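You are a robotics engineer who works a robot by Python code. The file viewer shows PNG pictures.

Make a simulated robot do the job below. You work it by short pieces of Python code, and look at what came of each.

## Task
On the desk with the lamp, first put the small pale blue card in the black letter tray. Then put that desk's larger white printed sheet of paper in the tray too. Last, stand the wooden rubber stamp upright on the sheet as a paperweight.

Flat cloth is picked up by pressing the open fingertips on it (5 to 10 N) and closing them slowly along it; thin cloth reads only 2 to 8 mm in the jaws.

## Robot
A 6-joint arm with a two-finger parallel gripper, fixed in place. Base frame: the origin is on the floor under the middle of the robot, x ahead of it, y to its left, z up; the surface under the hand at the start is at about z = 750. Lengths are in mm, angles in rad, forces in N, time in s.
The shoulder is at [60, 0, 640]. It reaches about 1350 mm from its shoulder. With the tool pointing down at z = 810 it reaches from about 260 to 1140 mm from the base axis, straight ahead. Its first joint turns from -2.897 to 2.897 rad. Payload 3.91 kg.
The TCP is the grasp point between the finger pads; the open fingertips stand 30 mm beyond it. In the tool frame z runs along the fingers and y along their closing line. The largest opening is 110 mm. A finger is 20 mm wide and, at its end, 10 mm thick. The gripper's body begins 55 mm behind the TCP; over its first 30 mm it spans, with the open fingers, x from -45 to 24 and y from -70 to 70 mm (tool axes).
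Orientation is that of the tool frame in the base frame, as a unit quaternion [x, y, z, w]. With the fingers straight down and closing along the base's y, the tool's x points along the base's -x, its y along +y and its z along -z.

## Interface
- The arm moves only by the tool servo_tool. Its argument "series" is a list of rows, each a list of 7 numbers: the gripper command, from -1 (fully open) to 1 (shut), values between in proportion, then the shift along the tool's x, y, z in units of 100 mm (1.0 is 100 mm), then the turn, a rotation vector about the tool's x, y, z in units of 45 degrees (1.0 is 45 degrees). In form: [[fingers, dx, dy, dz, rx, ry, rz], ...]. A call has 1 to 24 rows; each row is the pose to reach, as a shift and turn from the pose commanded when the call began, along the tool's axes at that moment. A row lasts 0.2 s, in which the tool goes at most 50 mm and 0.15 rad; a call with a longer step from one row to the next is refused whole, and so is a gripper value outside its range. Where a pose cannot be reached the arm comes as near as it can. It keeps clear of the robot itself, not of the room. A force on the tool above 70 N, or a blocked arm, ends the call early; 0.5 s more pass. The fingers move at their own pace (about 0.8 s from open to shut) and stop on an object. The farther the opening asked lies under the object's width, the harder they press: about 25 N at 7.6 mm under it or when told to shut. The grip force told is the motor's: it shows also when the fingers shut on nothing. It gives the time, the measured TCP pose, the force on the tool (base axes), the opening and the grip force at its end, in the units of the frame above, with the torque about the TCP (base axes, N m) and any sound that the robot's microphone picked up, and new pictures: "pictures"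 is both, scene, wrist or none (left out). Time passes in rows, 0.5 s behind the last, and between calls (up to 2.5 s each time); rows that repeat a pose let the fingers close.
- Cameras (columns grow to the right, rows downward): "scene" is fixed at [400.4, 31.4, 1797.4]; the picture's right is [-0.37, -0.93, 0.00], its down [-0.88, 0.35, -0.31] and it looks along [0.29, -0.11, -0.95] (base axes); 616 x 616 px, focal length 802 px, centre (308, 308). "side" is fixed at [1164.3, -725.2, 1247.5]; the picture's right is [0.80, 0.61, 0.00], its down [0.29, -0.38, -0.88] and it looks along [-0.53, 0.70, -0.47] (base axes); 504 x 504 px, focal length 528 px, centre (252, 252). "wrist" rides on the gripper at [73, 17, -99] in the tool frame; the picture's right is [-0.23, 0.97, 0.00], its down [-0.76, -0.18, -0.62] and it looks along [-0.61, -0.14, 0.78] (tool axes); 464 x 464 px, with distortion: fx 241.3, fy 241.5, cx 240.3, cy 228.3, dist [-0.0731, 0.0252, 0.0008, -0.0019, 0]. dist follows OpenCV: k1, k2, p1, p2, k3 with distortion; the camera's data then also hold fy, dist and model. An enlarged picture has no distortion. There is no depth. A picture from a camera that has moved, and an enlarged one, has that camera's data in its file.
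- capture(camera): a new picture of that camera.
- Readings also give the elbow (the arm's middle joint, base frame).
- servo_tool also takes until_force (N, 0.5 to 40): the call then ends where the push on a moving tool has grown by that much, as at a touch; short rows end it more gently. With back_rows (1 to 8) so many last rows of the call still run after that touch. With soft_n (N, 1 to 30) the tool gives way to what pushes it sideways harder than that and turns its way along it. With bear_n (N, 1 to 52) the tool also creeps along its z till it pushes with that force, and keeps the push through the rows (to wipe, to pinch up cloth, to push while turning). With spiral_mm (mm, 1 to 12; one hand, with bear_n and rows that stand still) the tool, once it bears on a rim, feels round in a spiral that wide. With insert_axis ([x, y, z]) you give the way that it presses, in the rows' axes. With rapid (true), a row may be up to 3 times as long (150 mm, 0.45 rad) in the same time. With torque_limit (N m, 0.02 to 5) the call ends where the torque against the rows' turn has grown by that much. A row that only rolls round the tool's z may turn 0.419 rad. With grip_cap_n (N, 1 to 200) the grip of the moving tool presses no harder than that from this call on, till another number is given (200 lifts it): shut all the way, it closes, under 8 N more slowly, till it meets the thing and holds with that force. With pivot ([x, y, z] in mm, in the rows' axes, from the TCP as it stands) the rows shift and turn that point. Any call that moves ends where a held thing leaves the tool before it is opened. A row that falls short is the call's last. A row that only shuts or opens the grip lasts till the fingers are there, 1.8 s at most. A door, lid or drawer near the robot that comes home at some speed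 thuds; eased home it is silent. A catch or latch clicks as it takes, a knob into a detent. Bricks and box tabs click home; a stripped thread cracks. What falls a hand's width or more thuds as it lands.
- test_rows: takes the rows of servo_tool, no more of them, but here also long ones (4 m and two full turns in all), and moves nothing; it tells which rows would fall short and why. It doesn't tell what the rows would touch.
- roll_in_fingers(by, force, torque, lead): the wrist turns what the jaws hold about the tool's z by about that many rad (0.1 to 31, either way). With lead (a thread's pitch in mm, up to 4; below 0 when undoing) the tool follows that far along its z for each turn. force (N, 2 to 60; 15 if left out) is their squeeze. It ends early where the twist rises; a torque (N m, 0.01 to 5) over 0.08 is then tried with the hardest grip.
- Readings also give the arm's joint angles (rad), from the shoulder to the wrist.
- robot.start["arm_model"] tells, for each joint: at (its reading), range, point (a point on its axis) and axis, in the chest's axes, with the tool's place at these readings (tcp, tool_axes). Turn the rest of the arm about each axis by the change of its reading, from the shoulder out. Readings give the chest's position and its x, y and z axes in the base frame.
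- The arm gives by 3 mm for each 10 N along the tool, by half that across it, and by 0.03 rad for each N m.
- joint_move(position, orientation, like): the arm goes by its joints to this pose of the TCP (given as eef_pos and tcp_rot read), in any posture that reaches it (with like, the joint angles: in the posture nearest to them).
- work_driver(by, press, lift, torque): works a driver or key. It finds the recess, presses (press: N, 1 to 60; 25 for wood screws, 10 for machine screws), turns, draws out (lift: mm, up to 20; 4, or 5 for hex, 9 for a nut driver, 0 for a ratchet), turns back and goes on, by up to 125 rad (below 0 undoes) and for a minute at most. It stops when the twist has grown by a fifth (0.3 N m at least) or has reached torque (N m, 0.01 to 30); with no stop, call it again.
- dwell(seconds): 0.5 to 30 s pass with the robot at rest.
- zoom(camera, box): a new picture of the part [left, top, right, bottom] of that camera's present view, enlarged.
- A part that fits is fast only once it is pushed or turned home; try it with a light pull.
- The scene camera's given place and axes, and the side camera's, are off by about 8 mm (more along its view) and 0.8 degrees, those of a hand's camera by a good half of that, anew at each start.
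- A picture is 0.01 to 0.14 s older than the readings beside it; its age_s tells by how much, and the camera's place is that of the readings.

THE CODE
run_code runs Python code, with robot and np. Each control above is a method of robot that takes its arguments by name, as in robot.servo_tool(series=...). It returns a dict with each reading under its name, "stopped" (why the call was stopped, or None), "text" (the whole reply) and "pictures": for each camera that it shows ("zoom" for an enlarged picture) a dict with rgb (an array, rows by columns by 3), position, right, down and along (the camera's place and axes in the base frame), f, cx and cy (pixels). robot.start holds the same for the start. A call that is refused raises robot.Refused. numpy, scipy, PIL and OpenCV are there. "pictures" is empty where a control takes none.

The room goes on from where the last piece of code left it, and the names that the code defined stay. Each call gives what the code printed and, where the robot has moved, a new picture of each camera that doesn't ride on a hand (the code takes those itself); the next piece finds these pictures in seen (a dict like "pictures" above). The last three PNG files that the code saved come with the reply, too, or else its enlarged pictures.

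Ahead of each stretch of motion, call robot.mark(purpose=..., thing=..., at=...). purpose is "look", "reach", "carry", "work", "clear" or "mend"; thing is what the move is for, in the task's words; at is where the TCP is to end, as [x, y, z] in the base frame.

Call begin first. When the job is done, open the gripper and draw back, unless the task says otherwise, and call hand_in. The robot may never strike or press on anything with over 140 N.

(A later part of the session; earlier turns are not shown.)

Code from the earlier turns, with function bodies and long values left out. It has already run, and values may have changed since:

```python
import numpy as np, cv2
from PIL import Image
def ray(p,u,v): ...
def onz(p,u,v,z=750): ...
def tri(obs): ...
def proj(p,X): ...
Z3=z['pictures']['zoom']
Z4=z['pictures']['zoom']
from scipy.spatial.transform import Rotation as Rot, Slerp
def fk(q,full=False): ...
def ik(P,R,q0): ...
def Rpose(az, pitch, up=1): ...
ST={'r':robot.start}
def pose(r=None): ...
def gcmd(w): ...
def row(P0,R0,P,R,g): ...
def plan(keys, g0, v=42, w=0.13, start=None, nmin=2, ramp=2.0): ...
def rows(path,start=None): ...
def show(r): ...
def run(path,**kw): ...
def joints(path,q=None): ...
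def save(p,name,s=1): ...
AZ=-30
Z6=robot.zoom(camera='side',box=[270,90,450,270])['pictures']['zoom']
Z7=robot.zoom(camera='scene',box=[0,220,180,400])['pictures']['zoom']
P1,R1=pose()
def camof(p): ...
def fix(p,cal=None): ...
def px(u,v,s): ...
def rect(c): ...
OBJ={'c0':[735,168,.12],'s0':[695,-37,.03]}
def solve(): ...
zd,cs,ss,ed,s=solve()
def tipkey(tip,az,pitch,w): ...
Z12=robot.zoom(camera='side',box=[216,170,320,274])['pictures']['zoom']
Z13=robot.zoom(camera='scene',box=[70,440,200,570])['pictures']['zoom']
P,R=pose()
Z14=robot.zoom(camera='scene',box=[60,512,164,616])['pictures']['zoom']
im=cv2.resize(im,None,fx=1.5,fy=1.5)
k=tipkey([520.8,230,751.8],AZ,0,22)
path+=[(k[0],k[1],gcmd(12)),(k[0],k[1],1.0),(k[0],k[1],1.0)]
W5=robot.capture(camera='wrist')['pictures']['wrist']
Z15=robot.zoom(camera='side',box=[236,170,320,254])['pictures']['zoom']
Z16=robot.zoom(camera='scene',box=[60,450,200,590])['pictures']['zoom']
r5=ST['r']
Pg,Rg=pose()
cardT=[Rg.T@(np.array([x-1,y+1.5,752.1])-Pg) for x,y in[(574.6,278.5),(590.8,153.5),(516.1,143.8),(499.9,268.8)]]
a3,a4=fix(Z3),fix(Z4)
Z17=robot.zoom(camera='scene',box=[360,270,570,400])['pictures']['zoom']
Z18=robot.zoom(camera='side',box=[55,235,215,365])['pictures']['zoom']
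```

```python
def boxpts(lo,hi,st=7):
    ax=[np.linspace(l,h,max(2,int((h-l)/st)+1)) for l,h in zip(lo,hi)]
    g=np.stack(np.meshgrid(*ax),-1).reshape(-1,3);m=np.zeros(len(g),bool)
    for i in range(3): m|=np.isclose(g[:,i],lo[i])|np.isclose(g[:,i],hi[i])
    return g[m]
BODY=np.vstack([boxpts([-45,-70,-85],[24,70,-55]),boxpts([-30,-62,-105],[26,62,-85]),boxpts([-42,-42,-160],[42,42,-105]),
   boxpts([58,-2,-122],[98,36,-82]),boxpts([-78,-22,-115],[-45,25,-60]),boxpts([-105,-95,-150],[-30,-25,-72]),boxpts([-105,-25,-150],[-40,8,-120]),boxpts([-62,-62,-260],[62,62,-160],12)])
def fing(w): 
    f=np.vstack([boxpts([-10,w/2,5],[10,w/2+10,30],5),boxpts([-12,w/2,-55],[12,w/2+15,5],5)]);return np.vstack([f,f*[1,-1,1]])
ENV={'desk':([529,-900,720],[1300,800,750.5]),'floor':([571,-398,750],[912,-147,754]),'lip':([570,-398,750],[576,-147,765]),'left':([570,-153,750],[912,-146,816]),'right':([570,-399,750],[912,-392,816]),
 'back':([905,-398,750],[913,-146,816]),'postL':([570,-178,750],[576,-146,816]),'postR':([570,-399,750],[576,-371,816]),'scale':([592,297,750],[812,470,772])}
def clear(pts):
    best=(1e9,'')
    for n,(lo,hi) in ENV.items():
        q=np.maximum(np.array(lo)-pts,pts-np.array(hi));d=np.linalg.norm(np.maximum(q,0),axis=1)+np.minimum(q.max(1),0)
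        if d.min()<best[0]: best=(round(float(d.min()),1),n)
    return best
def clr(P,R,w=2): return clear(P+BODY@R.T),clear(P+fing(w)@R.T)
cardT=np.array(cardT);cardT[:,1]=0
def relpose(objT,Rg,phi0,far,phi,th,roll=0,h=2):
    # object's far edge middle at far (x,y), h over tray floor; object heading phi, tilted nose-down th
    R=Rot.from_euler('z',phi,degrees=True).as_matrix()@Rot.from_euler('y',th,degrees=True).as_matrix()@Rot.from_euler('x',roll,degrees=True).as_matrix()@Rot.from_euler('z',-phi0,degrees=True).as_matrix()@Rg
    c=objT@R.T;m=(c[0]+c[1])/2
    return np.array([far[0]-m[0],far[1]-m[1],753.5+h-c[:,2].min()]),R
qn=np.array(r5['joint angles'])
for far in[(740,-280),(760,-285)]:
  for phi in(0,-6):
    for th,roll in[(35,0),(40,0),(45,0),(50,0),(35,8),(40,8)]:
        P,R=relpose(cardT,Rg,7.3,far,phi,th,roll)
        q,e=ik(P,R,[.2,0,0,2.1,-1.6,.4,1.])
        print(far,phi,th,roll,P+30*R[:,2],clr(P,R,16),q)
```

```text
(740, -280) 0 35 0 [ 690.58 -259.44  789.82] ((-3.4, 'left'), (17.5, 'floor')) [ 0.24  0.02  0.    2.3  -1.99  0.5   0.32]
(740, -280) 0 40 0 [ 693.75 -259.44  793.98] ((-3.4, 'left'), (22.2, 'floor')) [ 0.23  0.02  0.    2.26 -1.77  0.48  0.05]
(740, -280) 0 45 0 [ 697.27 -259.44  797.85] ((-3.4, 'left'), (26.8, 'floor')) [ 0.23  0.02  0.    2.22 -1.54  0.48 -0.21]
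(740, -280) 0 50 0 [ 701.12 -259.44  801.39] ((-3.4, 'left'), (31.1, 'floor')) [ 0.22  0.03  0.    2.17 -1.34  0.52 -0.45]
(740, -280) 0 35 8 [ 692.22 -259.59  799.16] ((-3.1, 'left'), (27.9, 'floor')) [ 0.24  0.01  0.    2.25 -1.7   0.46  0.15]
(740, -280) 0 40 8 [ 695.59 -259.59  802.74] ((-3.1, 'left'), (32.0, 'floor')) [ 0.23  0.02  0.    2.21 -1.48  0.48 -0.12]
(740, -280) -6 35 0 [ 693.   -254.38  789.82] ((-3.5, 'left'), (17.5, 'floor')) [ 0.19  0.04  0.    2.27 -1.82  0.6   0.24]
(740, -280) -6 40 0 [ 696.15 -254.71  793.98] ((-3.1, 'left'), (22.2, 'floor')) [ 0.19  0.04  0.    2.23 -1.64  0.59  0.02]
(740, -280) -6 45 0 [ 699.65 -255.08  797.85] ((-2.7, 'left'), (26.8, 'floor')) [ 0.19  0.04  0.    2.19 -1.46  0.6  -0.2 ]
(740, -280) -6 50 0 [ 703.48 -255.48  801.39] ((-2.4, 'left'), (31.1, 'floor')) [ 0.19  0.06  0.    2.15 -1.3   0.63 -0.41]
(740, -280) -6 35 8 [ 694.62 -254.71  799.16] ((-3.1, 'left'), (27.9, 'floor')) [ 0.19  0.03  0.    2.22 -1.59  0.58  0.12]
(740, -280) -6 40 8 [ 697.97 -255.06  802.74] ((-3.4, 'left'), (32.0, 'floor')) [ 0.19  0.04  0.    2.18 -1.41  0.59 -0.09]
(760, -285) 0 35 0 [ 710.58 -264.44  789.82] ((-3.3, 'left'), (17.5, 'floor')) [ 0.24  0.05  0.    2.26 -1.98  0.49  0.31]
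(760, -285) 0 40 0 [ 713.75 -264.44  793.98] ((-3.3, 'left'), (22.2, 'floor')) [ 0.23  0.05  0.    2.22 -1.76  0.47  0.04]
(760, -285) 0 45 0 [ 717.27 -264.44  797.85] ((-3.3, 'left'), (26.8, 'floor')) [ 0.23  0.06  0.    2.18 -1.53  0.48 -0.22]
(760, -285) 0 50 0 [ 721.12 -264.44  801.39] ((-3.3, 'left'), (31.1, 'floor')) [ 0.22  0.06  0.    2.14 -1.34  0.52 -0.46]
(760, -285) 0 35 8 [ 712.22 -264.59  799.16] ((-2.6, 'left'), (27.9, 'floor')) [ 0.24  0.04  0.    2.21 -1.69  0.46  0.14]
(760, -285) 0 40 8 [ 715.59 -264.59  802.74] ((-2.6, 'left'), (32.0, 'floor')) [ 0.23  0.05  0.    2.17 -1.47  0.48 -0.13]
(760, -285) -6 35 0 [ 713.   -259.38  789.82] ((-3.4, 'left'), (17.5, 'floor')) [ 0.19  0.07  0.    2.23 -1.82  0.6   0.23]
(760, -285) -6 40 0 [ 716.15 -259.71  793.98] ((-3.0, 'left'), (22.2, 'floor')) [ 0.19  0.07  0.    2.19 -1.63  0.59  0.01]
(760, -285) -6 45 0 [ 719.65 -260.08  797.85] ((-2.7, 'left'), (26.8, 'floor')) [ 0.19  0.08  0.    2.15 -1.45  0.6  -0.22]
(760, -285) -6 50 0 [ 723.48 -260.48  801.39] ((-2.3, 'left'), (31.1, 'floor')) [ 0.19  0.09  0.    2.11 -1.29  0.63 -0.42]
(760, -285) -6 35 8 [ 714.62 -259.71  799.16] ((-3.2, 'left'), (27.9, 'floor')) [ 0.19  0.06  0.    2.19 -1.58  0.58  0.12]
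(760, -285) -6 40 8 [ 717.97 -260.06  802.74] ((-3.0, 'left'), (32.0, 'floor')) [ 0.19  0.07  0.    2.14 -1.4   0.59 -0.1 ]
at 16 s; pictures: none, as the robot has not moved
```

```python
for far in[(715,-300),(735,-303)]:
  for phi in(0,6):
    for th,roll in[(40,0),(45,0),(50,0),(55,0),(40,8),(45,8),(35,15),(40,15)]:
        P,R=relpose(cardT,Rg,7.3,far,phi,th,roll)
        q,e=ik(P,R,[.2,0,0,2.1,-1.6,.4,1.])
        print(far,phi,th,roll,P+30*R[:,2],clr(P,R,16),q)
```

```text
(715, -300) 0 40 0 [ 668.75 -279.44  793.98] ((-2.6, 'left'), (22.2, 'floor')) [ 0.29 -0.01  0.    2.29 -1.83  0.44  0.08]
(715, -300) 0 45 0 [ 672.27 -279.44  797.85] ((-2.6, 'left'), (26.8, 'floor')) [ 0.28 -0.01  0.    2.25 -1.58  0.44 -0.21]
(715, -300) 0 50 0 [ 676.12 -279.44  801.39] ((0.3, 'left'), (31.1, 'floor')) [ 0.27  0.    0.    2.21 -1.36  0.48 -0.46]
(715, -300) 0 55 0 [ 680.26 -279.44  804.59] ((3.9, 'left'), (35.2, 'floor')) [ 0.26  0.02  0.    2.16 -1.19  0.53 -0.68]
(715, -300) 0 40 8 [ 670.59 -279.59  802.74] ((2.0, 'postL'), (32.0, 'floor')) [ 0.28 -0.02  0.    2.24 -1.51  0.44 -0.12]
(715, -300) 0 45 8 [ 674.3  -279.59  805.95] ((6.2, 'left'), (35.8, 'floor')) [ 0.27 -0.    0.    2.2  -1.3   0.48 -0.37]
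(715, -300) 0 35 15 [ 668.64 -280.06  807.37] ((2.8, 'postL'), (37.3, 'floor')) [ 0.29 -0.03  0.    2.24 -1.47  0.42 -0.02]
(715, -300) 0 40 15 [ 672.18 -280.06  810.41] ((8.1, 'left'), (40.7, 'floor')) [ 0.28 -0.01  0.    2.2  -1.25  0.46 -0.27]
(715, -300) 6 40 0 [ 666.85 -284.38  793.98] ((-2.1, 'left'), (22.2, 'floor')) [ 0.34 -0.03  0.    2.31 -2.03  0.33  0.19]
(715, -300) 6 45 0 [ 670.36 -284.01  797.85] ((1.6, 'left'), (26.8, 'floor')) [ 0.32 -0.02  0.    2.27 -1.7   0.33 -0.18]
(715, -300) 6 50 0 [ 674.18 -283.61  801.39] ((5.7, 'left'), (31.1, 'floor')) [ 0.31 -0.02  0.    2.23 -1.41  0.36 -0.51]
(715, -300) 6 55 0 [ 678.3  -283.18  804.59] ((9.9, 'left'), (35.2, 'floor')) [ 0.3  -0.    0.    2.18 -1.19  0.42 -0.77]
(715, -300) 6 40 8 [ 668.7  -284.35  802.74] ((1.6, 'postL'), (32.0, 'floor')) [ 0.33 -0.03  0.    2.26 -1.6   0.32 -0.12]
(715, -300) 6 45 8 [ 672.39 -283.96  805.95] ((1.4, 'postL'), (35.8, 'floor')) [ 0.31 -0.02  0.    2.22 -1.32  0.36 -0.44]
(715, -300) 6 35 15 [ 666.81 -285.01  807.37] ((1.9, 'postL'), (37.3, 'floor')) [ 0.34 -0.04  0.    2.25 -1.54  0.3  -0.04]
(715, -300) 6 40 15 [ 670.33 -284.64  810.41] ((6.8, 'postL'), (40.7, 'floor')) [ 0.32 -0.03  0.    2.21 -1.25  0.35 -0.36]
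(735, -303) 0 40 0 [ 688.75 -282.44  793.98] ((-2.6, 'left'), (22.2, 'floor')) [ 0.28  0.02  0.    2.25 -1.81  0.44  0.07]
(735, -303) 0 45 0 [ 692.27 -282.44  797.85] ((-1.4, 'left'), (26.8, 'floor')) [ 0.27  0.02  0.    2.21 -1.57  0.45 -0.22]
(735, -303) 0 50 0 [ 696.12 -282.44  801.39] ((1.7, 'left'), (31.1, 'floor')) [ 0.26  0.03  0.    2.17 -1.36  0.48 -0.47]
(735, -303) 0 55 0 [ 700.26 -282.44  804.59] ((5.1, 'left'), (35.2, 'floor')) [ 0.26  0.05  0.    2.13 -1.18  0.53 -0.68]
(735, -303) 0 40 8 [ 690.59 -282.59  802.74] ((4.5, 'left'), (32.0, 'floor')) [ 0.28  0.02  0.    2.21 -1.5   0.44 -0.12]
(735, -303) 0 45 8 [ 694.3  -282.59  805.95] ((8.0, 'left'), (35.8, 'floor')) [ 0.27  0.03  0.    2.16 -1.29  0.48 -0.37]
(735, -303) 0 35 15 [ 688.64 -283.06  807.37] ((10.0, 'left'), (37.3, 'floor')) [ 0.28  0.01  0.    2.2  -1.46  0.42 -0.02]
(735, -303) 0 40 15 [ 692.18 -283.06  810.41] ((10.8, 'left'), (40.7, 'floor')) [ 0.28  0.02  0.    2.16 -1.25  0.47 -0.27]
(735, -303) 6 40 0 [ 686.85 -287.38  793.98] ((-2.2, 'left'), (22.2, 'floor')) [ 0.33  0.01  0.    2.27 -2.01  0.33  0.18]
(735, -303) 6 45 0 [ 690.36 -287.01  797.85] ((2.8, 'left'), (26.8, 'floor')) [ 0.32  0.01  0.    2.23 -1.68  0.33 -0.19]
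(735, -303) 6 50 0 [ 694.18 -286.61  801.39] ((7.7, 'left'), (31.1, 'floor')) [ 0.31  0.02  0.    2.19 -1.4   0.37 -0.52]
(735, -303) 6 55 0 [ 698.3  -286.18  804.59] ((11.9, 'left'), (35.2, 'floor')) [ 0.29  0.03  0.    2.15 -1.18  0.43 -0.77]
(735, -303) 6 40 8 [ 688.7  -287.35  802.74] ((10.6, 'left'), (32.0, 'floor')) [ 0.32  0.    0.    2.22 -1.59  0.32 -0.13]
(735, -303) 6 45 8 [ 692.39 -286.96  805.95] ((14.0, 'left'), (35.8, 'floor')) [ 0.31  0.01  0.    2.18 -1.31  0.37 -0.44]
(735, -303) 6 35 15 [ 686.81 -288.01  807.37] ((16.8, 'postL'), (37.3, 'floor')) [ 0.33 -0.01  0.    2.22 -1.53  0.3  -0.05]
(735, -303) 6 40 15 [ 690.33 -287.64  810.41] ((22.6, 'left'), (40.7, 'floor')) [ 0.32  0.    0.    2.18 -1.24  0.35 -0.37]
at 16 s; pictures: none, as the robot has not moved
```

```python
def cyl(r,z0,z1):
    return np.array([[r*np.cos(a),r*np.sin(a),z] for a in np.linspace(0,2*np.pi,40,endpoint=False) for z in np.linspace(z0,z1,int((z1-z0)/6)+2)])
def sph(r,c):
    v=np.random.RandomState(0).randn(1500,3);return c+r*v/np.linalg.norm(v,axis=1)[:,None]
hous=boxpts([-18,-40,-148],[18,40,-74])@Rot.from_euler('z',60,degrees=True).as_matrix().T+np.array([-63,-58,0])
PARTS={'rail':boxpts([-24,-70,-76],[24,70,-55]),'green':boxpts([-26,-66,-102],[26,66,-76]),'flange':cyl(40,-160,-102),'cam':boxpts([58,-2,-122],[98,36,-82]),
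 'cam2':boxpts([-50,-20,-105],[-24,20,-58]),'hous':hous,'brk':boxpts([-100,-25,-148],[-35,4,-122]),'wrist':sph(66,np.array([0,0,-205.]))}
BODY=np.vstack(list(PARTS.values()))
def overlay(pic,P,R,s,name):
    im=cv2.resize(pic['rgb'],None,fx=s,fy=s);f=fix(pic)
    for i,(n,pts) in enumerate(PARTS.items()):
        u=np.array([proj(f,X) for X in P+pts@R.T])*s
        cv2.polylines(im,[cv2.convexHull(u.astype(np.int32))],True,[(255,0,0),(0,255,0),(0,128,255),(255,255,0)][i%4],1)
    Image.fromarray(im).save(name)
overlay(Z6,P1,R1,1.8,'o1.png')
Z19=robot.zoom(camera='side',box=[200,130,320,250])['pictures']['zoom'];overlay(Z19,Pg,Rg,1.8,'o2.png')
overlay(Z7,P1,R1,1.5,'o3.png')
def lim(P,R): return sorted([(clear(P+p@R.T),n) for n,p in PARTS.items()])[:2]
for far in[(735,-295),(735,-303)]:
  for phi in(0,5):
    for th,roll in[(35,0),(40,0),(45,0),(35,6),(40,6)]:
        P,R=relpose(cardT,Rg,7.3,far,phi,th,roll)
        print(far,phi,th,roll,P+30*R[:,2],lim(P,R))
```

```text
(735, -295) 0 35 0 [ 685.58 -274.44  789.82] [((-1.4, 'postL'), 'green'), ((0.9, 'left'), 'cam2')]
(735, -295) 0 40 0 [ 688.75 -274.44  793.98] [((1.7, 'postL'), 'green'), ((8.8, 'left'), 'cam2')]
(735, -295) 0 45 0 [ 692.27 -274.44  797.85] [((3.6, 'postL'), 'green'), ((15.8, 'left'), 'cam2')]
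(735, -295) 0 35 6 [ 686.81 -274.52  796.79] [((1.2, 'postL'), 'green'), ((13.1, 'left'), 'cam2')]
(735, -295) 0 40 6 [ 690.13 -274.52  800.52] [((4.7, 'postL'), 'green'), ((19.5, 'left'), 'cam2')]
(735, -295) 5 35 0 [ 683.97 -278.82  789.82] [((5.7, 'postL'), 'flange'), ((7.8, 'lip'), 'rail')]
(735, -295) 5 40 0 [ 687.13 -278.55  793.98] [((9.2, 'postL'), 'green'), ((13.3, 'left'), 'hous')]
(735, -295) 5 45 0 [ 690.64 -278.24  797.85] [((9.6, 'postL'), 'green'), ((17.8, 'left'), 'hous')]
(735, -295) 5 35 6 [ 685.21 -278.79  796.79] [((3.3, 'postL'), 'green'), ((18.7, 'postL'), 'flange')]
(735, -295) 5 40 6 [ 688.52 -278.5   800.52] [((2.9, 'postL'), 'green'), ((22.5, 'postL'), 'rail')]
(735, -303) 0 35 0 [ 685.58 -282.44  789.82] [((3.8, 'postL'), 'green'), ((5.7, 'postL'), 'flange')]
(735, -303) 0 40 0 [ 688.75 -282.44  793.98] [((4.2, 'postL'), 'green'), ((13.3, 'left'), 'hous')]
(735, -303) 0 45 0 [ 692.27 -282.44  797.85] [((7.4, 'postL'), 'green'), ((17.8, 'left'), 'hous')]
(735, -303) 0 35 6 [ 686.81 -282.52  796.79] [((3.9, 'postL'), 'green'), ((18.3, 'left'), 'cam2')]
(735, -303) 0 40 6 [ 690.13 -282.52  800.52] [((7.3, 'postL'), 'green'), ((24.9, 'left'), 'cam2')]
(735, -303) 5 35 0 [ 683.97 -286.82  789.82] [((7.8, 'lip'), 'rail'), ((8.5, 'left'), 'hous')]
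(735, -303) 5 40 0 [ 687.13 -286.55  793.98] [((13.4, 'left'), 'hous'), ((17.2, 'postL'), 'green')]
(735, -303) 5 45 0 [ 690.64 -286.24  797.85] [((17.4, 'postL'), 'green'), ((17.8, 'left'), 'hous')]
(735, -303) 5 35 6 [ 685.21 -286.79  796.79] [((11.3, 'postL'), 'green'), ((21.3, 'lip'), 'rail')]
(735, -303) 5 40 6 [ 688.52 -286.5   800.52] [((10.9, 'postL'), 'green'), ((29.5, 'postL'), 'rail')]
at 16 s; pictures: o1.png, o2.png, o3.png
```

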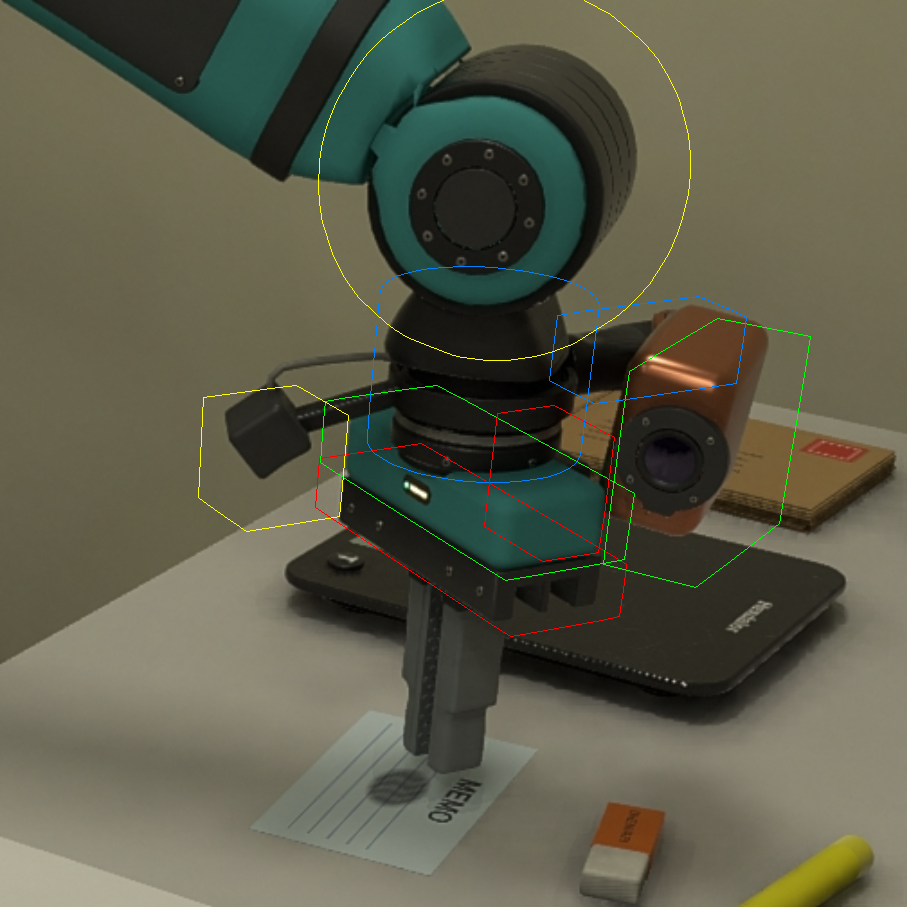

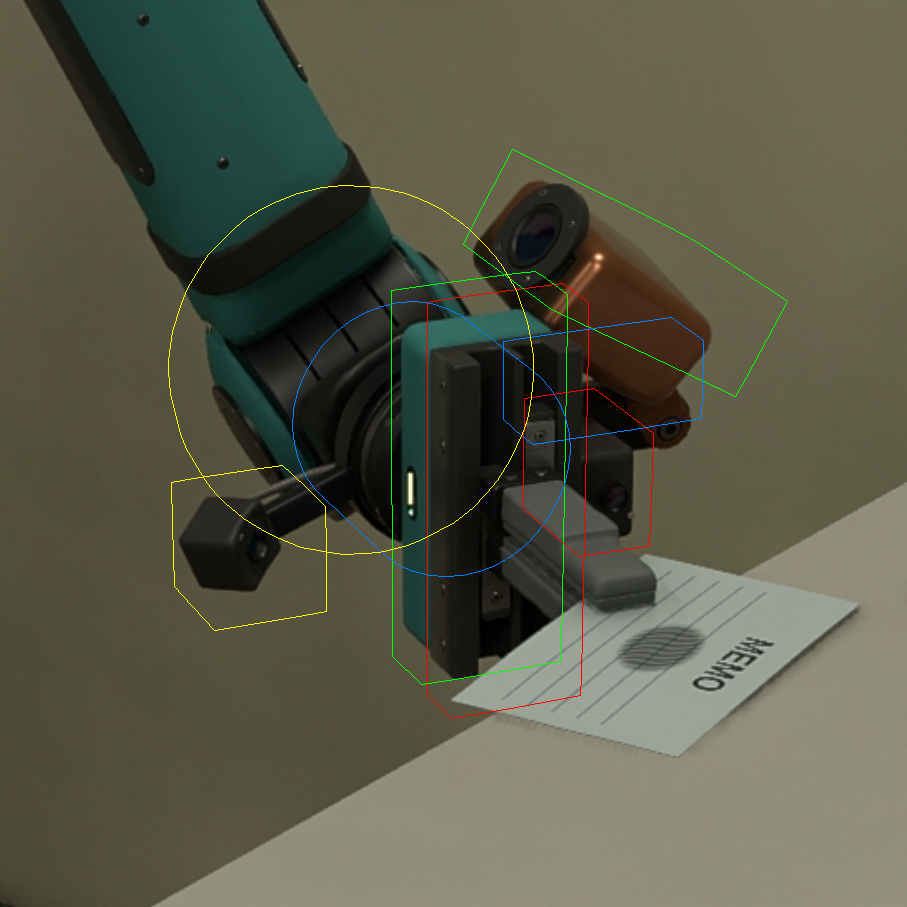

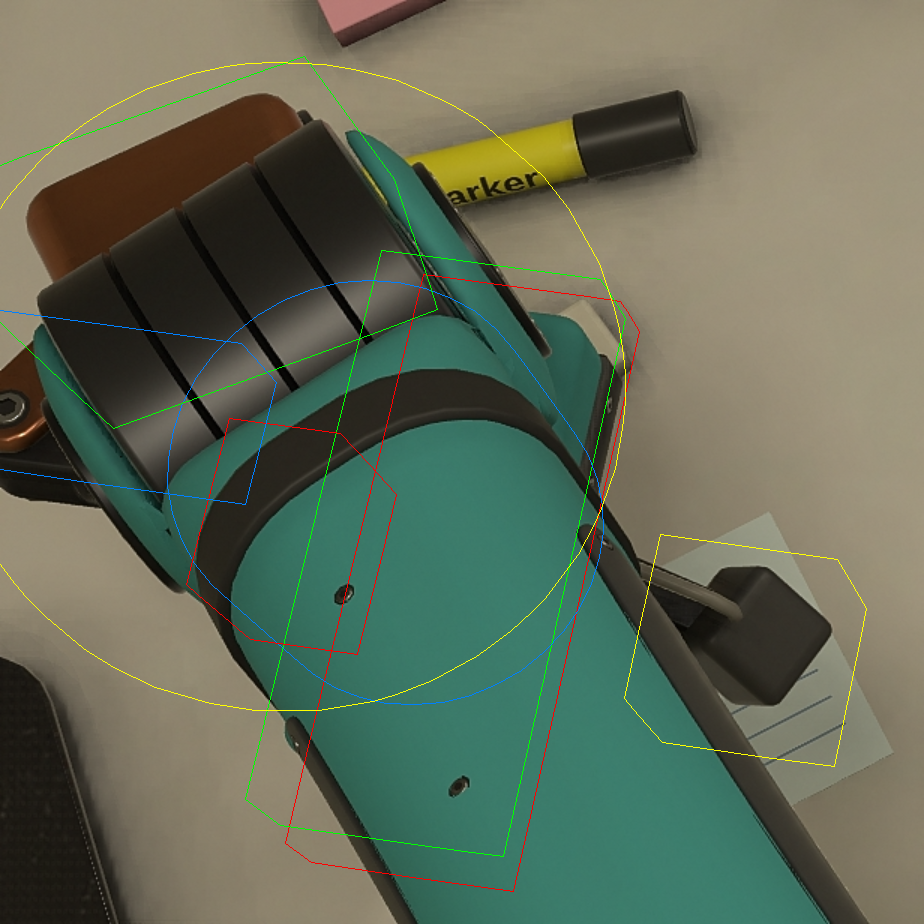

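```python
PARTS['brk']=boxpts([-100,-25,-150],[-35,22,-120]);BODY=np.vstack(list(PARTS.values()))
for far in[(750,-303),(765,-303)]:
  for phi in(2,5):
    for th in(40,44):
        P,R=relpose(cardT,Rg,7.3,far,phi,th,0);print(far,phi,th,P+30*R[:,2],lim(P,R))
Pr,Rr=relpose(cardT,Rg,7.3,(760,-303),4,42,0)
def mid(s): return Slerp([0,1],Rot.from_matrix([Rg,Rr]))(s).as_matrix()
keys=[(Pg+[0,0,30],Rg,1),(np.array([530,150,880.]),mid(.3),1),(np.array([625,-130,915.]),mid(.8),1),(Pr+[-6,14,75],Rr,1),(Pr+[0,0,22],Rr,1)]
path=plan(keys,1,v=38,w=0.1)
print(len(path),robot.test_rows(series=rows(path))['text'])
for (P,R,g),q in zip(path,joints(path)):
    c=P+cardT@R.T; cc=np.array([c[0]*a*b+c[1]*a*(1-b)+c[3]*(1-a)*b+c[2]*(1-a)*(1-b) for a in np.linspace(0,1,9) for b in np.linspace(0,1,13)])
    print(P,clr(P,R),clear(cc),q)
```

```text
(750, -303) 2 40 [ 703.06 -284.06  793.98] [((11.6, 'left'), 'brk'), ((13.3, 'left'), 'hous')]
(750, -303) 2 44 [ 705.85 -283.96  797.1 ] [((16.9, 'left'), 'hous'), ((18.7, 'postL'), 'green')]
(750, -303) 5 40 [ 702.13 -286.55  793.98] [((8.9, 'left'), 'brk'), ((13.4, 'left'), 'hous')]
(750, -303) 5 44 [ 704.91 -286.3   797.1 ] [((15.8, 'left'), 'brk'), ((17.0, 'left'), 'hous')]
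(765, -303) 2 40 [ 718.06 -284.06  793.98] [((11.6, 'left'), 'brk'), ((13.3, 'left'), 'hous')]
(765, -303) 2 44 [ 720.85 -283.96  797.1 ] [((16.9, 'left'), 'hous'), ((18.8, 'left'), 'brk')]
(765, -303) 5 40 [ 717.13 -286.55  793.98] [((8.9, 'left'), 'brk'), ((13.4, 'left'), 'hous')]
(765, -303) 5 44 [ 719.91 -286.3   797.1 ] [((15.8, 'left'), 'brk'), ((17.0, 'left'), 'hous')]
20 every row is in reach
[493.5  245.3  761.51] ((60.5, 'desk'), (4.5, 'desk')) (11.1, 'desk') [-0.94  0.14  0.    2.5  -1.67  1.52  1.08]
[493.76 244.63 789.7 ] ((63.2, 'desk'), (28.6, 'desk')) (31.0, 'scale') [-0.93  0.09  0.    2.49 -1.67  1.51  1.01]
[499.96 228.78 822.87] ((67.1, 'desk'), (59.2, 'desk')) (59.6, 'scale') [-0.9   0.01  0.    2.47 -1.66  1.46  0.89]
[509.72 203.63 849.03] ((69.0, 'desk'), (82.2, 'desk')) (90.2, 'desk') [-0.84 -0.07  0.    2.46 -1.66  1.38  0.76]
[520.97 174.19 869.51] ((77.1, 'desk'), (101.4, 'desk')) (105.0, 'desk') [-0.77 -0.13  0.    2.45 -1.65  1.29  0.64]
[533.19 141.14 882.44] ((84.1, 'desk'), (113.8, 'desk')) (112.5, 'desk') [-0.69 -0.18  0.    2.44 -1.63  1.2   0.53]
[544.98 106.36 890.71] ((89.5, 'desk'), (121.2, 'desk')) (116.2, 'desk') [-0.59 -0.22  0.    2.43 -1.63  1.11  0.43]
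[556.26  71.08 897.45] ((95.0, 'desk'), (126.6, 'desk')) (118.9, 'desk') [-0.5  -0.25  0.    2.42 -1.62  1.01  0.35]
[567.38  35.54 902.97] ((100.6, 'desk'), (131.0, 'desk')) (103.8, 'left') [-0.4  -0.26  0.    2.41 -1.62  0.92  0.26]
[578.63  -0.12 907.41] ((106.0, 'desk'), (134.5, 'desk')) (76.5, 'left') [-0.3  -0.27  0.    2.39 -1.61  0.83  0.18]
[590.23 -35.76 910.86] ((111.3, 'desk'), (114.8, 'left')) (58.7, 'left') [-0.2  -0.27  0.    2.37 -1.59  0.75  0.1 ]
[602.43 -71.29 913.31] ((116.2, 'desk'), (93.2, 'left')) (56.0, 'left') [-0.1  -0.26  0.    2.35 -1.57  0.66  0.01]
[ 615.52 -106.56  914.71] ((93.7, 'postL'), (79.8, 'left')) (54.5, 'left') [-0.01 -0.23  0.    2.32 -1.54  0.59 -0.08]
[ 629.98 -141.31  914.76] ((74.9, 'left'), (72.9, 'left')) (51.6, 'left') [ 0.07 -0.2   0.    2.28 -1.5   0.53 -0.17]
[ 646.53 -174.99  911.82] ((59.9, 'left'), (75.7, 'left')) (45.7, 'left') [ 0.14 -0.16  0.    2.24 -1.45  0.48 -0.27]
[ 663.96 -207.83  905.95] ((54.5, 'left'), (85.5, 'left')) (45.1, 'left') [ 0.2  -0.12  0.    2.19 -1.41  0.44 -0.37]
[ 681.19 -239.69  895.86] ((58.7, 'postL'), (99.0, 'left')) (60.5, 'right') [ 0.25 -0.06  0.    2.16 -1.38  0.41 -0.44]
[ 692.15 -262.29  870.32] ((51.4, 'postL'), (88.2, 'floor')) (32.4, 'right') [ 0.28 -0.02  0.    2.15 -1.48  0.37 -0.35]
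[ 694.48 -267.79  842.76] ((32.2, 'postL'), (60.7, 'floor')) (24.6, 'right') [ 0.29  0.02  0.    2.18 -1.63  0.37 -0.2 ]
[ 694.75 -268.69  833.4 ] ((27.8, 'postL'), (51.3, 'floor')) (23.1, 'right') [ 0.29  0.03  0.    2.19 -1.68  0.37 -0.15]
at 16 s; pictures: scene, side
```

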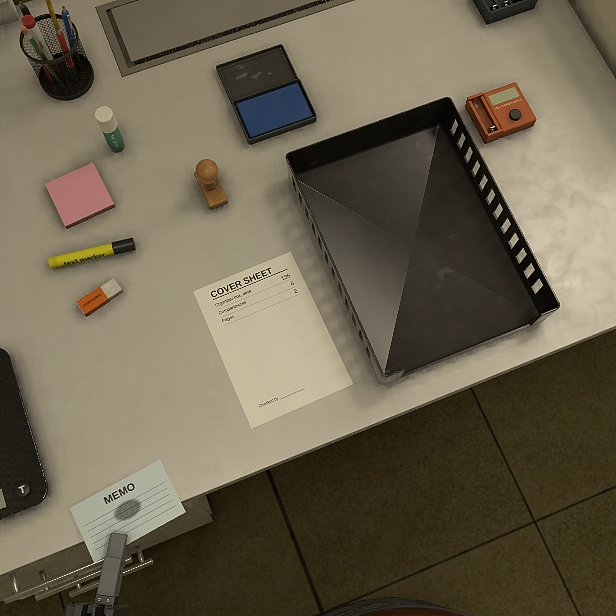

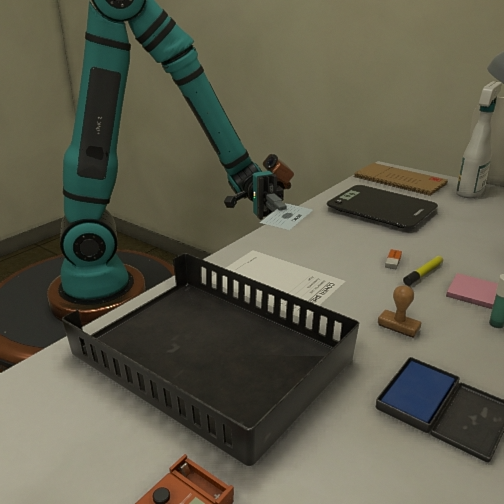

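```python
robot.mark(purpose='carry',thing='small pale blue card',at=list(map(float,Pr)))
r=run(path)
W6=robot.capture(camera='wrist')['pictures']['wrist'];save(W6,'w6.png',2)
Z20=robot.zoom(camera='side',box=[60,190,280,410])['pictures']['zoom'];save(Z20,'z20.png',1.8)
P,R=pose();c=P+cardT@R.T;print(c);print([proj(fix(Z20),X)*1.8 for X in c]);print([proj(fix(W6),X)*2 for X in c])
```

```text
{'stopped': None, 'time': 20.8, 'eef_pos': [694.2, -269.8, 832.4], 'tcp_rot': [-0.545, 0.684, -0.478, 0.086], 'force': [-0.1, 0.2, 0.3], 'torque': [0.01, -0.04, 0.05], 'width': 1.6, 'gripper_force': 25.9, 'joint angles': [0.3, 0.019, 0.0, 2.192, -1.691, 0.358, -0.134], 'elbow': [115.2, -17.0, 1232.8], "joints allow a turn about the tool's z of": [3.142, -2.793]}
[[ 754.81 -240.81  776.67]
 [ 764.57 -366.47  776.46]
 [ 708.48 -370.93  826.53]
 [ 698.71 -245.27  826.75]]
[array([712.67, 596.42]), array([483.73, 799.11]), array([337.43, 612.15]), array([582.58, 432.52])]
[array([522.56, 496.78]), array([468.75, 207.71]), array([424.24,  82.32]), array([507.76, 530.73])]
at 21 s; pictures: scene, side, w6.png, z20.png
```

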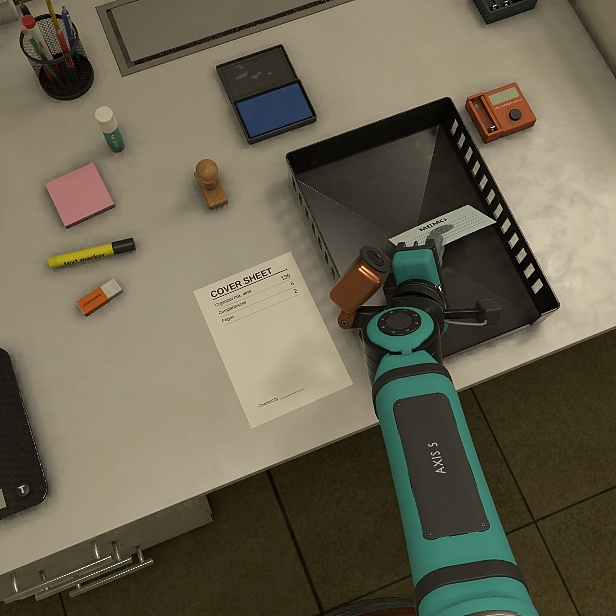

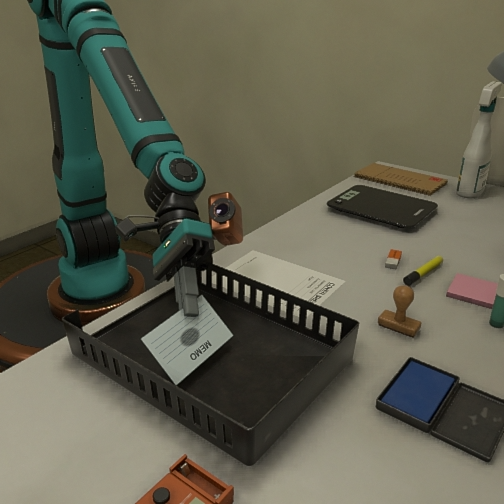

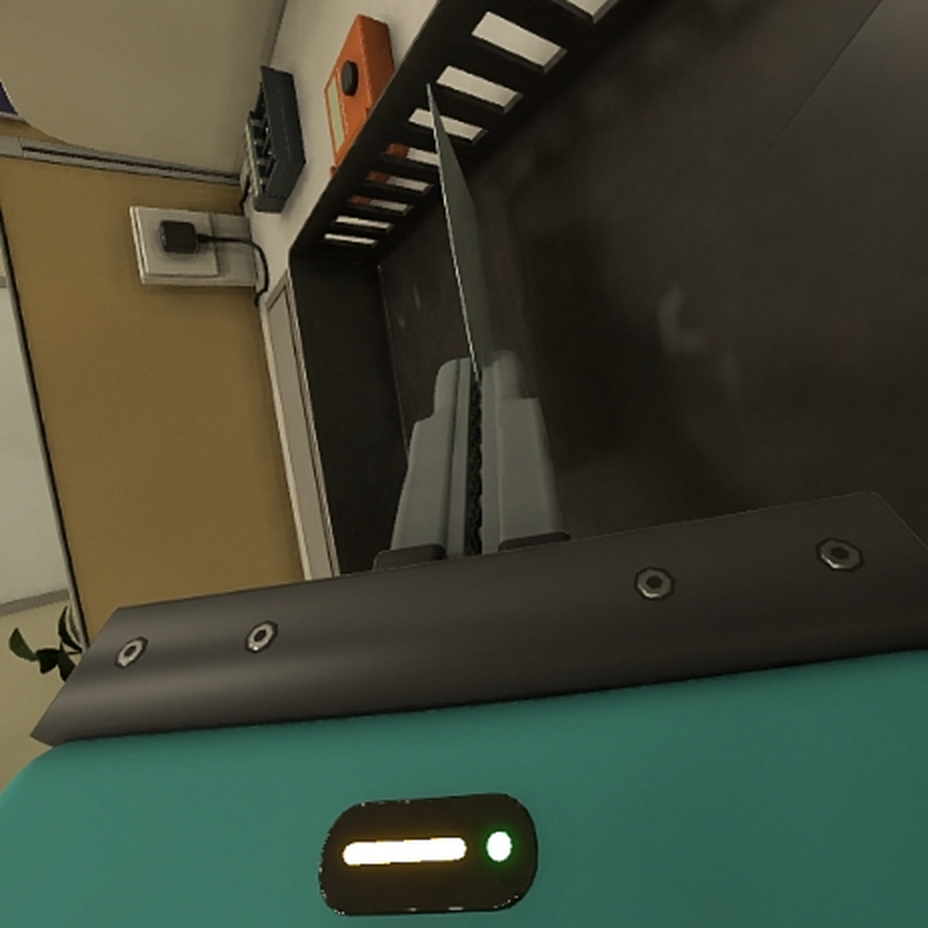

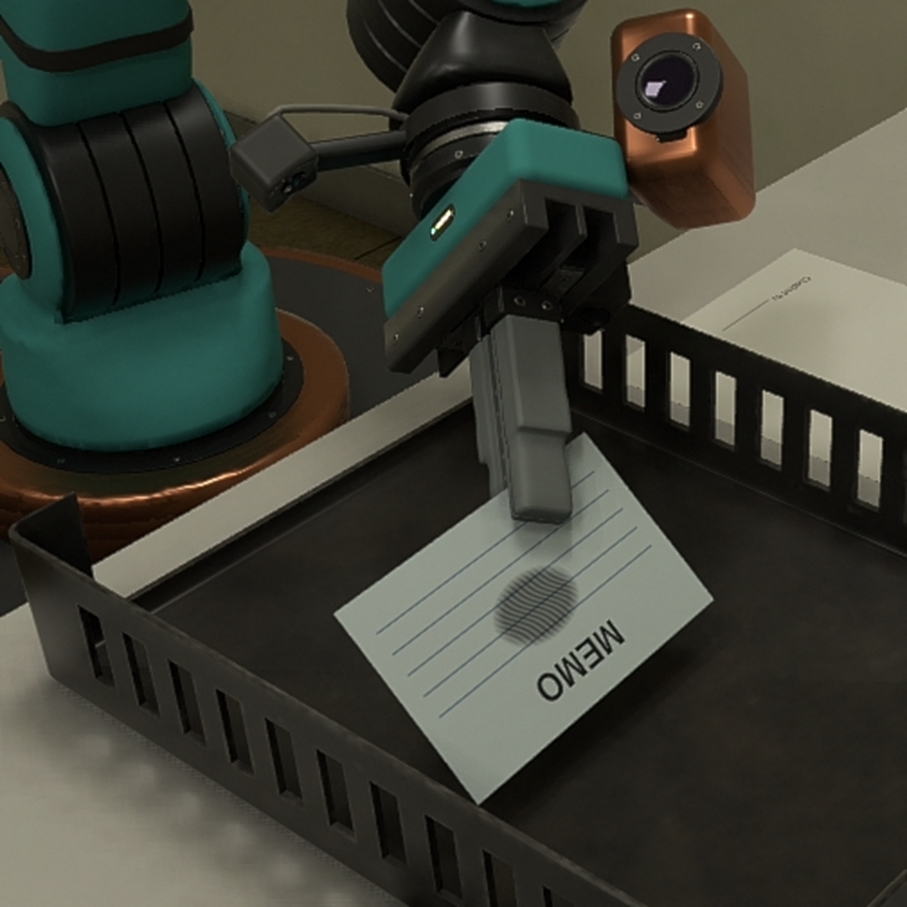

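```python
Pl=Pr+[0,0,-0.5]
p1=plan([(Pl,Rr,1)],1,v=9,ramp=1.5)
back=Pl+np.array([-38,14,22.])
p2=[(Pl,Rr,gcmd(10)),(Pl,Rr,gcmd(24))]+plan([(back,Rr,gcmd(30))],gcmd(26),v=16,start=(Pl,Rr),ramp=1.5)
for P,R,g in p1+p2: print(P,clr(P,R,(1-g)*55))
```

```text
[ 694.27 -269.66  829.71] ((26.7, 'postL'), (48.4, 'floor'))
[ 694.47 -269.24  821.65] ((22.3, 'left'), (40.3, 'floor'))
[ 694.68 -268.83  813.59] ((15.2, 'left'), (32.2, 'floor'))
[ 694.75 -268.69  810.9 ] ((13.1, 'left'), (29.5, 'floor'))
[ 694.75 -268.69  810.9 ] ((13.1, 'left'), (25.8, 'floor'))
[ 694.75 -268.69  810.9 ] ((13.1, 'left'), (20.6, 'floor'))
[ 691.29 -267.41  812.9 ] ((15.4, 'left'), (21.7, 'floor'))
[ 680.93 -263.6   818.9 ] ((11.9, 'postL'), (27.3, 'floor'))
[ 670.57 -259.78  824.9 ] ((6.7, 'postL'), (32.9, 'floor'))
[ 660.2  -255.96  830.9 ] ((8.8, 'postL'), (38.5, 'floor'))
[ 656.75 -254.69  832.9 ] ((10.6, 'postL'), (40.4, 'floor'))
at 21 s; pictures: none, as the robot has not moved
```

```python
back=Pl+np.array([-44,0,18.])
r=run(p1)
robot.mark(purpose='clear',thing='small pale blue card',at=list(map(float,back)))
p2=[(Pl,Rr,gcmd(10)),(Pl,Rr,gcmd(24))]+plan([(back,Rr,gcmd(30))],gcmd(26),v=16,start=(Pl,Rr),ramp=1.5)
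print([clr(P,R,(1-g)*55) for P,R,g in p2])
r=run(p2)
W7=robot.capture(camera='wrist')['pictures']['wrist'];save(W7,'w7.png',2)
Z21=robot.zoom(camera='side',box=[60,190,280,410])['pictures']['zoom'];save(Z21,'z21.png',1.8)
```

```text
{'stopped': None, 'time': 22.1, 'eef_pos': [695.4, -270.1, 811.4], 'tcp_rot': [-0.542, 0.685, -0.48, 0.08], 'force': [0.7, 0.1, -0.1], 'torque': [0.0, -0.01, 0.02], 'width': 1.6, 'gripper_force': 24.6, 'joint angles': [0.293, 0.044, 0.0, 2.21, -1.787, 0.382, -0.026], 'elbow': [129.0, -23.1, 1230.1], "joints allow a turn about the tool's z of": [2.967, -2.967]}
[((13.1, 'left'), (25.8, 'floor')), ((13.1, 'left'), (20.6, 'floor')), ((14.4, 'left'), (21.3, 'floor')), ((15.6, 'postL'), (25.8, 'floor')), ((15.0, 'postL'), (30.3, 'floor')), ((20.1, 'postL'), (34.9, 'floor')), ((22.2, 'postL'), (36.4, 'floor'))]
{'stopped': None, 'time': 24.1, 'eef_pos': [650.7, -267.4, 827.2], 'tcp_rot': [-0.545, 0.685, -0.476, 0.085], 'force': [0.6, -0.8, 0.2], 'torque': [-0.01, -0.01, 0.02], 'width': 29.8, 'gripper_force': 0.1, 'joint angles': [0.319, -0.044, 0.0, 2.267, -1.733, 0.342, -0.101], 'elbow': [79.1, -5.8, 1232.7], "joints allow a turn about the tool's z of": [3.142, -2.793]}
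at 24 s; pictures: scene, side, w7.png, z21.png
```

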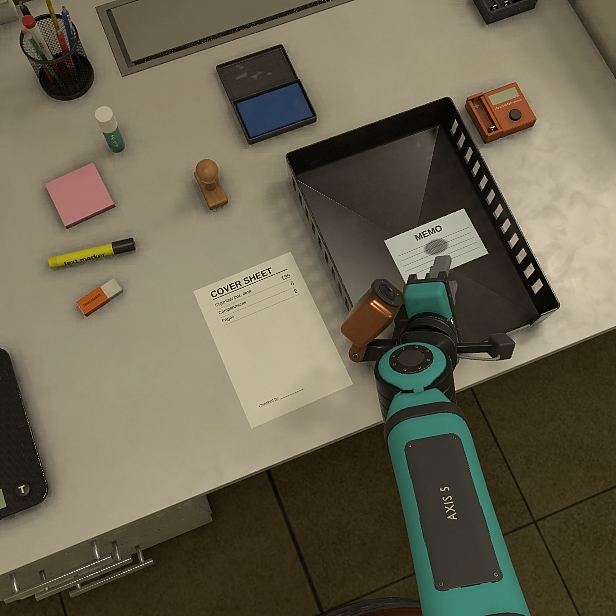

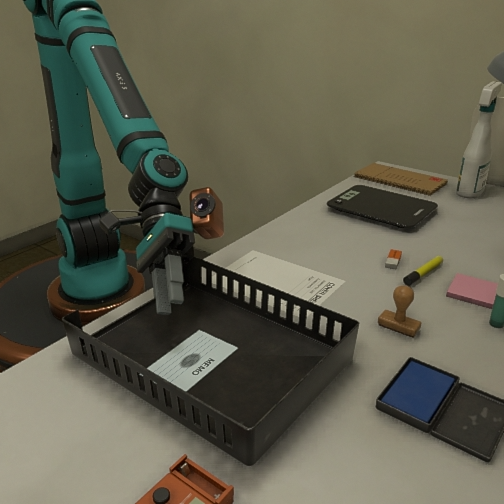

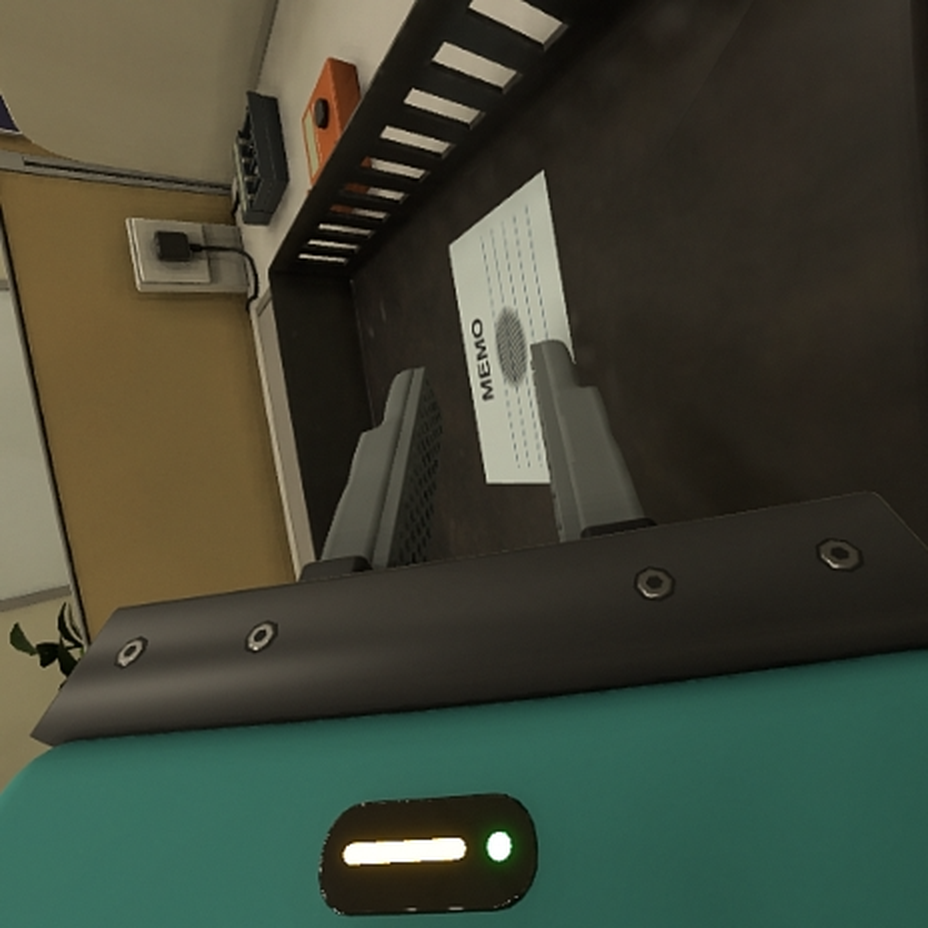

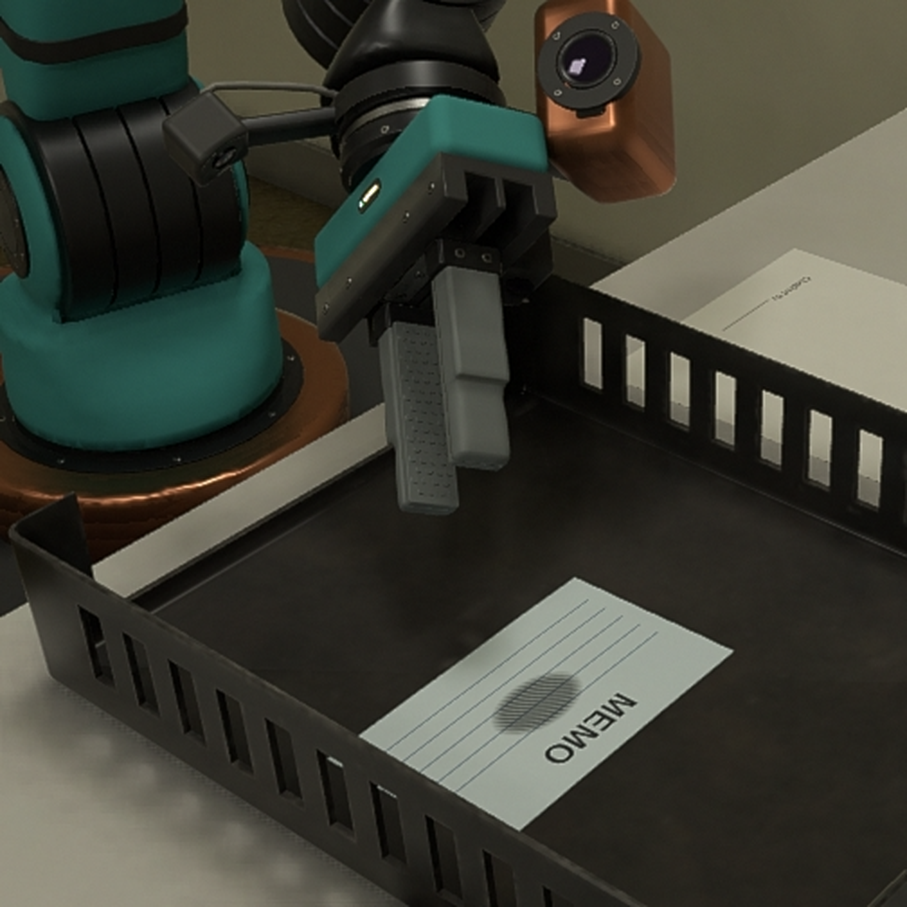

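```python
AZ2=-35;Rd2=Rpose(AZ2,90,-1)
P,R=pose()
def mid2(s): return Slerp([0,1],Rot.from_matrix([R,Rd2]))(s).as_matrix()
sc=OBJ['s0'];print(rect(np.r_[sc,ss]))
press=np.array([668,-40,783.])
keys=[(P+[2,8,48],mid2(.15),gcmd(26)),(np.array([660,-150,900.]),mid2(.65),gcmd(14)),(press+[0,-4,45],Rd2,gcmd(7)),(press,Rd2,gcmd(7))]
path=plan(keys,gcmd(30),v=34,w=0.12,ramp=2.5)
print(len(path),robot.test_rows(series=rows(path))['text'])
for (P_,R_,g),q in zip(path,joints(path)): print(P_,clr(P_,R_,(1-g)*55),q)
# pinch
kg=tipkey([520,181,751.8],AZ2,0,0);kp=tipkey([472,213,751.8],AZ2,0,0)
print(ik(kg[0],kg[1],r5['joint angles']),ik(kp[0],kp[1],r5['joint angles']))
shT=np.array([kg[1].T@(np.r_[c,751.8]-kg[0]) for c in rect([598,194,sc[2],209,147.5])])
for th in(18,22,28,35,45):
    P_,R_=relpose(shT,kg[1],np.degrees(sc[2]),(820,-300),0,th)
    print(th,P_+30*R_[:,2],lim(P_,R_),ik(P_,R_,[.3,0,0,2.3,-2,.4,.4])[0])
```

```text
[array([793.17,  37.23]), array([ 798.89, -109.2 ]), array([ 591.3 , -117.31]), array([585.58,  29.13])]
14 every row is in reach
[ 650.92 -267.12  833.87] ((23.6, 'postL'), (41.2, 'floor')) [ 0.32 -0.04  0.    2.25 -1.63  0.34 -0.2 ]
[ 651.58 -265.1   853.79] ((34.3, 'postL'), (61.1, 'floor')) [ 0.32 -0.06  0.    2.21 -1.31  0.35 -0.5 ]
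[ 653.01 -257.41  877.39] ((50.3, 'postL'), (84.9, 'floor')) [ 0.31 -0.07  0.    2.14 -0.88  0.44 -0.89]
[ 654.49 -241.23  886.44] ((63.3, 'postL'), (89.1, 'left')) [ 0.28 -0.07  0.    2.09 -0.65  0.56 -1.05]
[ 655.98 -217.57  893.09] ((79.4, 'left'), (74.5, 'left')) [ 0.25 -0.06  0.    2.04 -0.5   0.68 -1.12]
[ 657.56 -189.64  897.57] ((96.1, 'left'), (55.4, 'left')) [ 0.22 -0.05  0.    1.99 -0.39  0.81 -1.14]
[ 659.32 -160.15  899.82] ((112.9, 'left'), (48.5, 'left')) [ 0.18 -0.03  0.    1.95 -0.3   0.92 -1.14]
[ 661.42 -130.82  896.81] ((123.7, 'left'), (49.3, 'left')) [ 0.15 -0.01  0.    1.92 -0.22  1.02 -1.12]
[ 663.81 -100.4   884.02] ((127.6, 'left'), (48.6, 'left')) [ 0.12  0.02  0.    1.91 -0.14  1.09 -1.09]
[666.   -72.57 865.76] ((112.2, 'left'), (59.0, 'left')) [ 0.1   0.05  0.    1.9  -0.06  1.13 -1.06]
[667.7  -49.75 841.63] ((89.6, 'left'), (60.9, 'desk')) [ 0.08  0.07  0.    1.92 -0.01  1.14 -1.04]
[668.   -41.41 809.67] ((66.1, 'left'), (29.2, 'desk')) [ 0.07  0.1   0.    1.95 -0.    1.09 -1.03]
[668.   -40.1  789.68] ((54.3, 'left'), (9.2, 'desk')) [ 0.07  0.11  0.    1.98 -0.    1.06 -1.03]
[668. -40. 783.] ((51.2, 'left'), (2.5, 'desk')) [ 0.07  0.11  0.    1.98 -0.    1.04 -1.03]
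(array([-0.87,  0.14,  0.  ,  2.54, -1.65,  1.53,  1.11]), np.float64(3.602152912960151e-10)) (array([-1.01,  0.14,  0.  ,  2.54, -1.53,  1.59,  1.11]), np.float64(2.4757652349130288e-11))
18 [ 646.01 -309.95  812.03] [((-2.2, 'lip'), 'rail'), ((-1.9, 'left'), 'brk')] [ 0.39 -0.03  0.    2.41 -2.65  0.61  1.03]
22 [ 650.37 -309.95  824.03] [((11.4, 'left'), 'brk'), ((14.0, 'lip'), 'rail')] [ 0.38 -0.05  0.    2.37 -2.53  0.52  0.87]
28 [ 658.47 -309.95  841.39] [((34.2, 'left'), 'brk'), ((39.1, 'postL'), 'green')] [ 0.37 -0.06  0.    2.31 -2.25  0.41  0.55]
35 [ 670.14 -309.95  860.43] [((52.8, 'postL'), 'green'), ((55.8, 'postL'), 'rail')] [ 0.35 -0.07  0.    2.23 -1.8   0.36  0.03]
45 [ 690.64 -309.95  884.86] [((85.7, 'postL'), 'rail'), ((87.2, 'postL'), 'green')] [ 0.32 -0.04  0.    2.1  -1.2   0.44 -0.66]
at 24 s; pictures: scene, side
```

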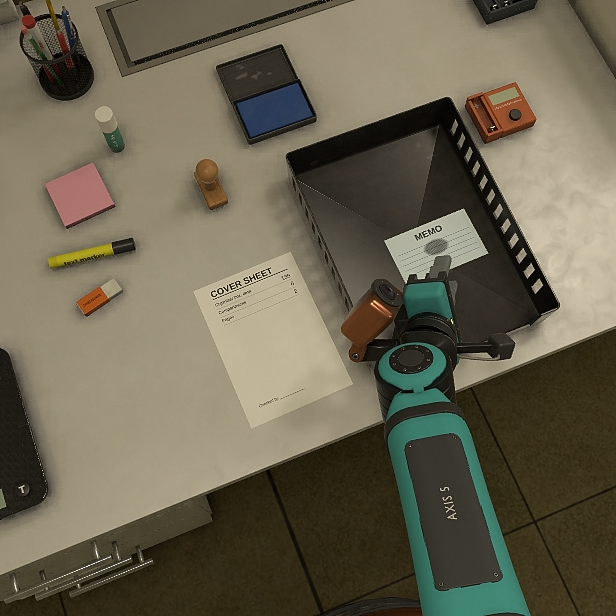

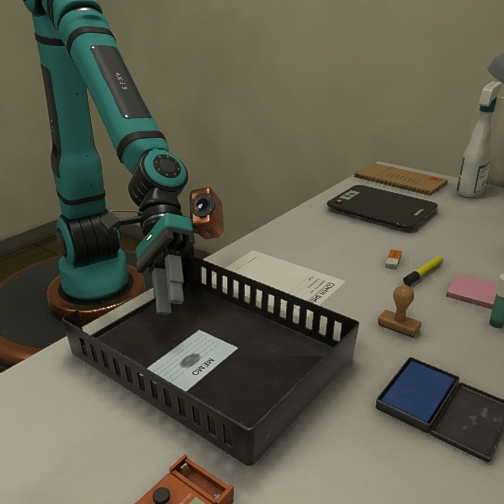

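```python
keys=[(P+[2,8,48],mid2(.07),gcmd(26)),(np.array([660,-150,895.]),mid2(.6),gcmd(14)),(press+[0,-4,45],Rd2,gcmd(7)),(press+[0,0,.5],Rd2,gcmd(7))]
path=plan(keys,gcmd(30),v=32,w=0.11,ramp=3)
print(len(path),min(min(clr(P_,R_,(1-g)*55)) for P_,R_,g in path[:-2]),np.abs(np.diff(joints(path),axis=0)).max(0))
robot.mark(purpose='reach',thing='white printed sheet of paper',at=[668,-40,781])
r=run(path)
W8=robot.capture(camera='wrist')['pictures']['wrist'];save(W8,'w8.png',2)
```

```text
16 (23.0, 'postL') [0.03 0.03 0.   0.05 0.33 0.11 0.28]
{'stopped': None, 'time': 27.7, 'eef_pos': [669.0, -38.8, 785.6], 'tcp_rot': [-0.462, 0.887, -0.002, 0.0], 'force': [-0.2, 0.9, -0.3], 'torque': [-0.02, 0.02, 0.0], 'width': 6.7, 'gripper_force': 0.1, 'joint angles': [0.065, 0.105, 0.0, 1.986, -0.005, 1.044, -1.023], 'elbow': [165.8, -6.8, 1223.2], "joints allow a turn about the tool's z of": [4.014, -1.92]}
at 28 s; pictures: scene, side, w8.png
```

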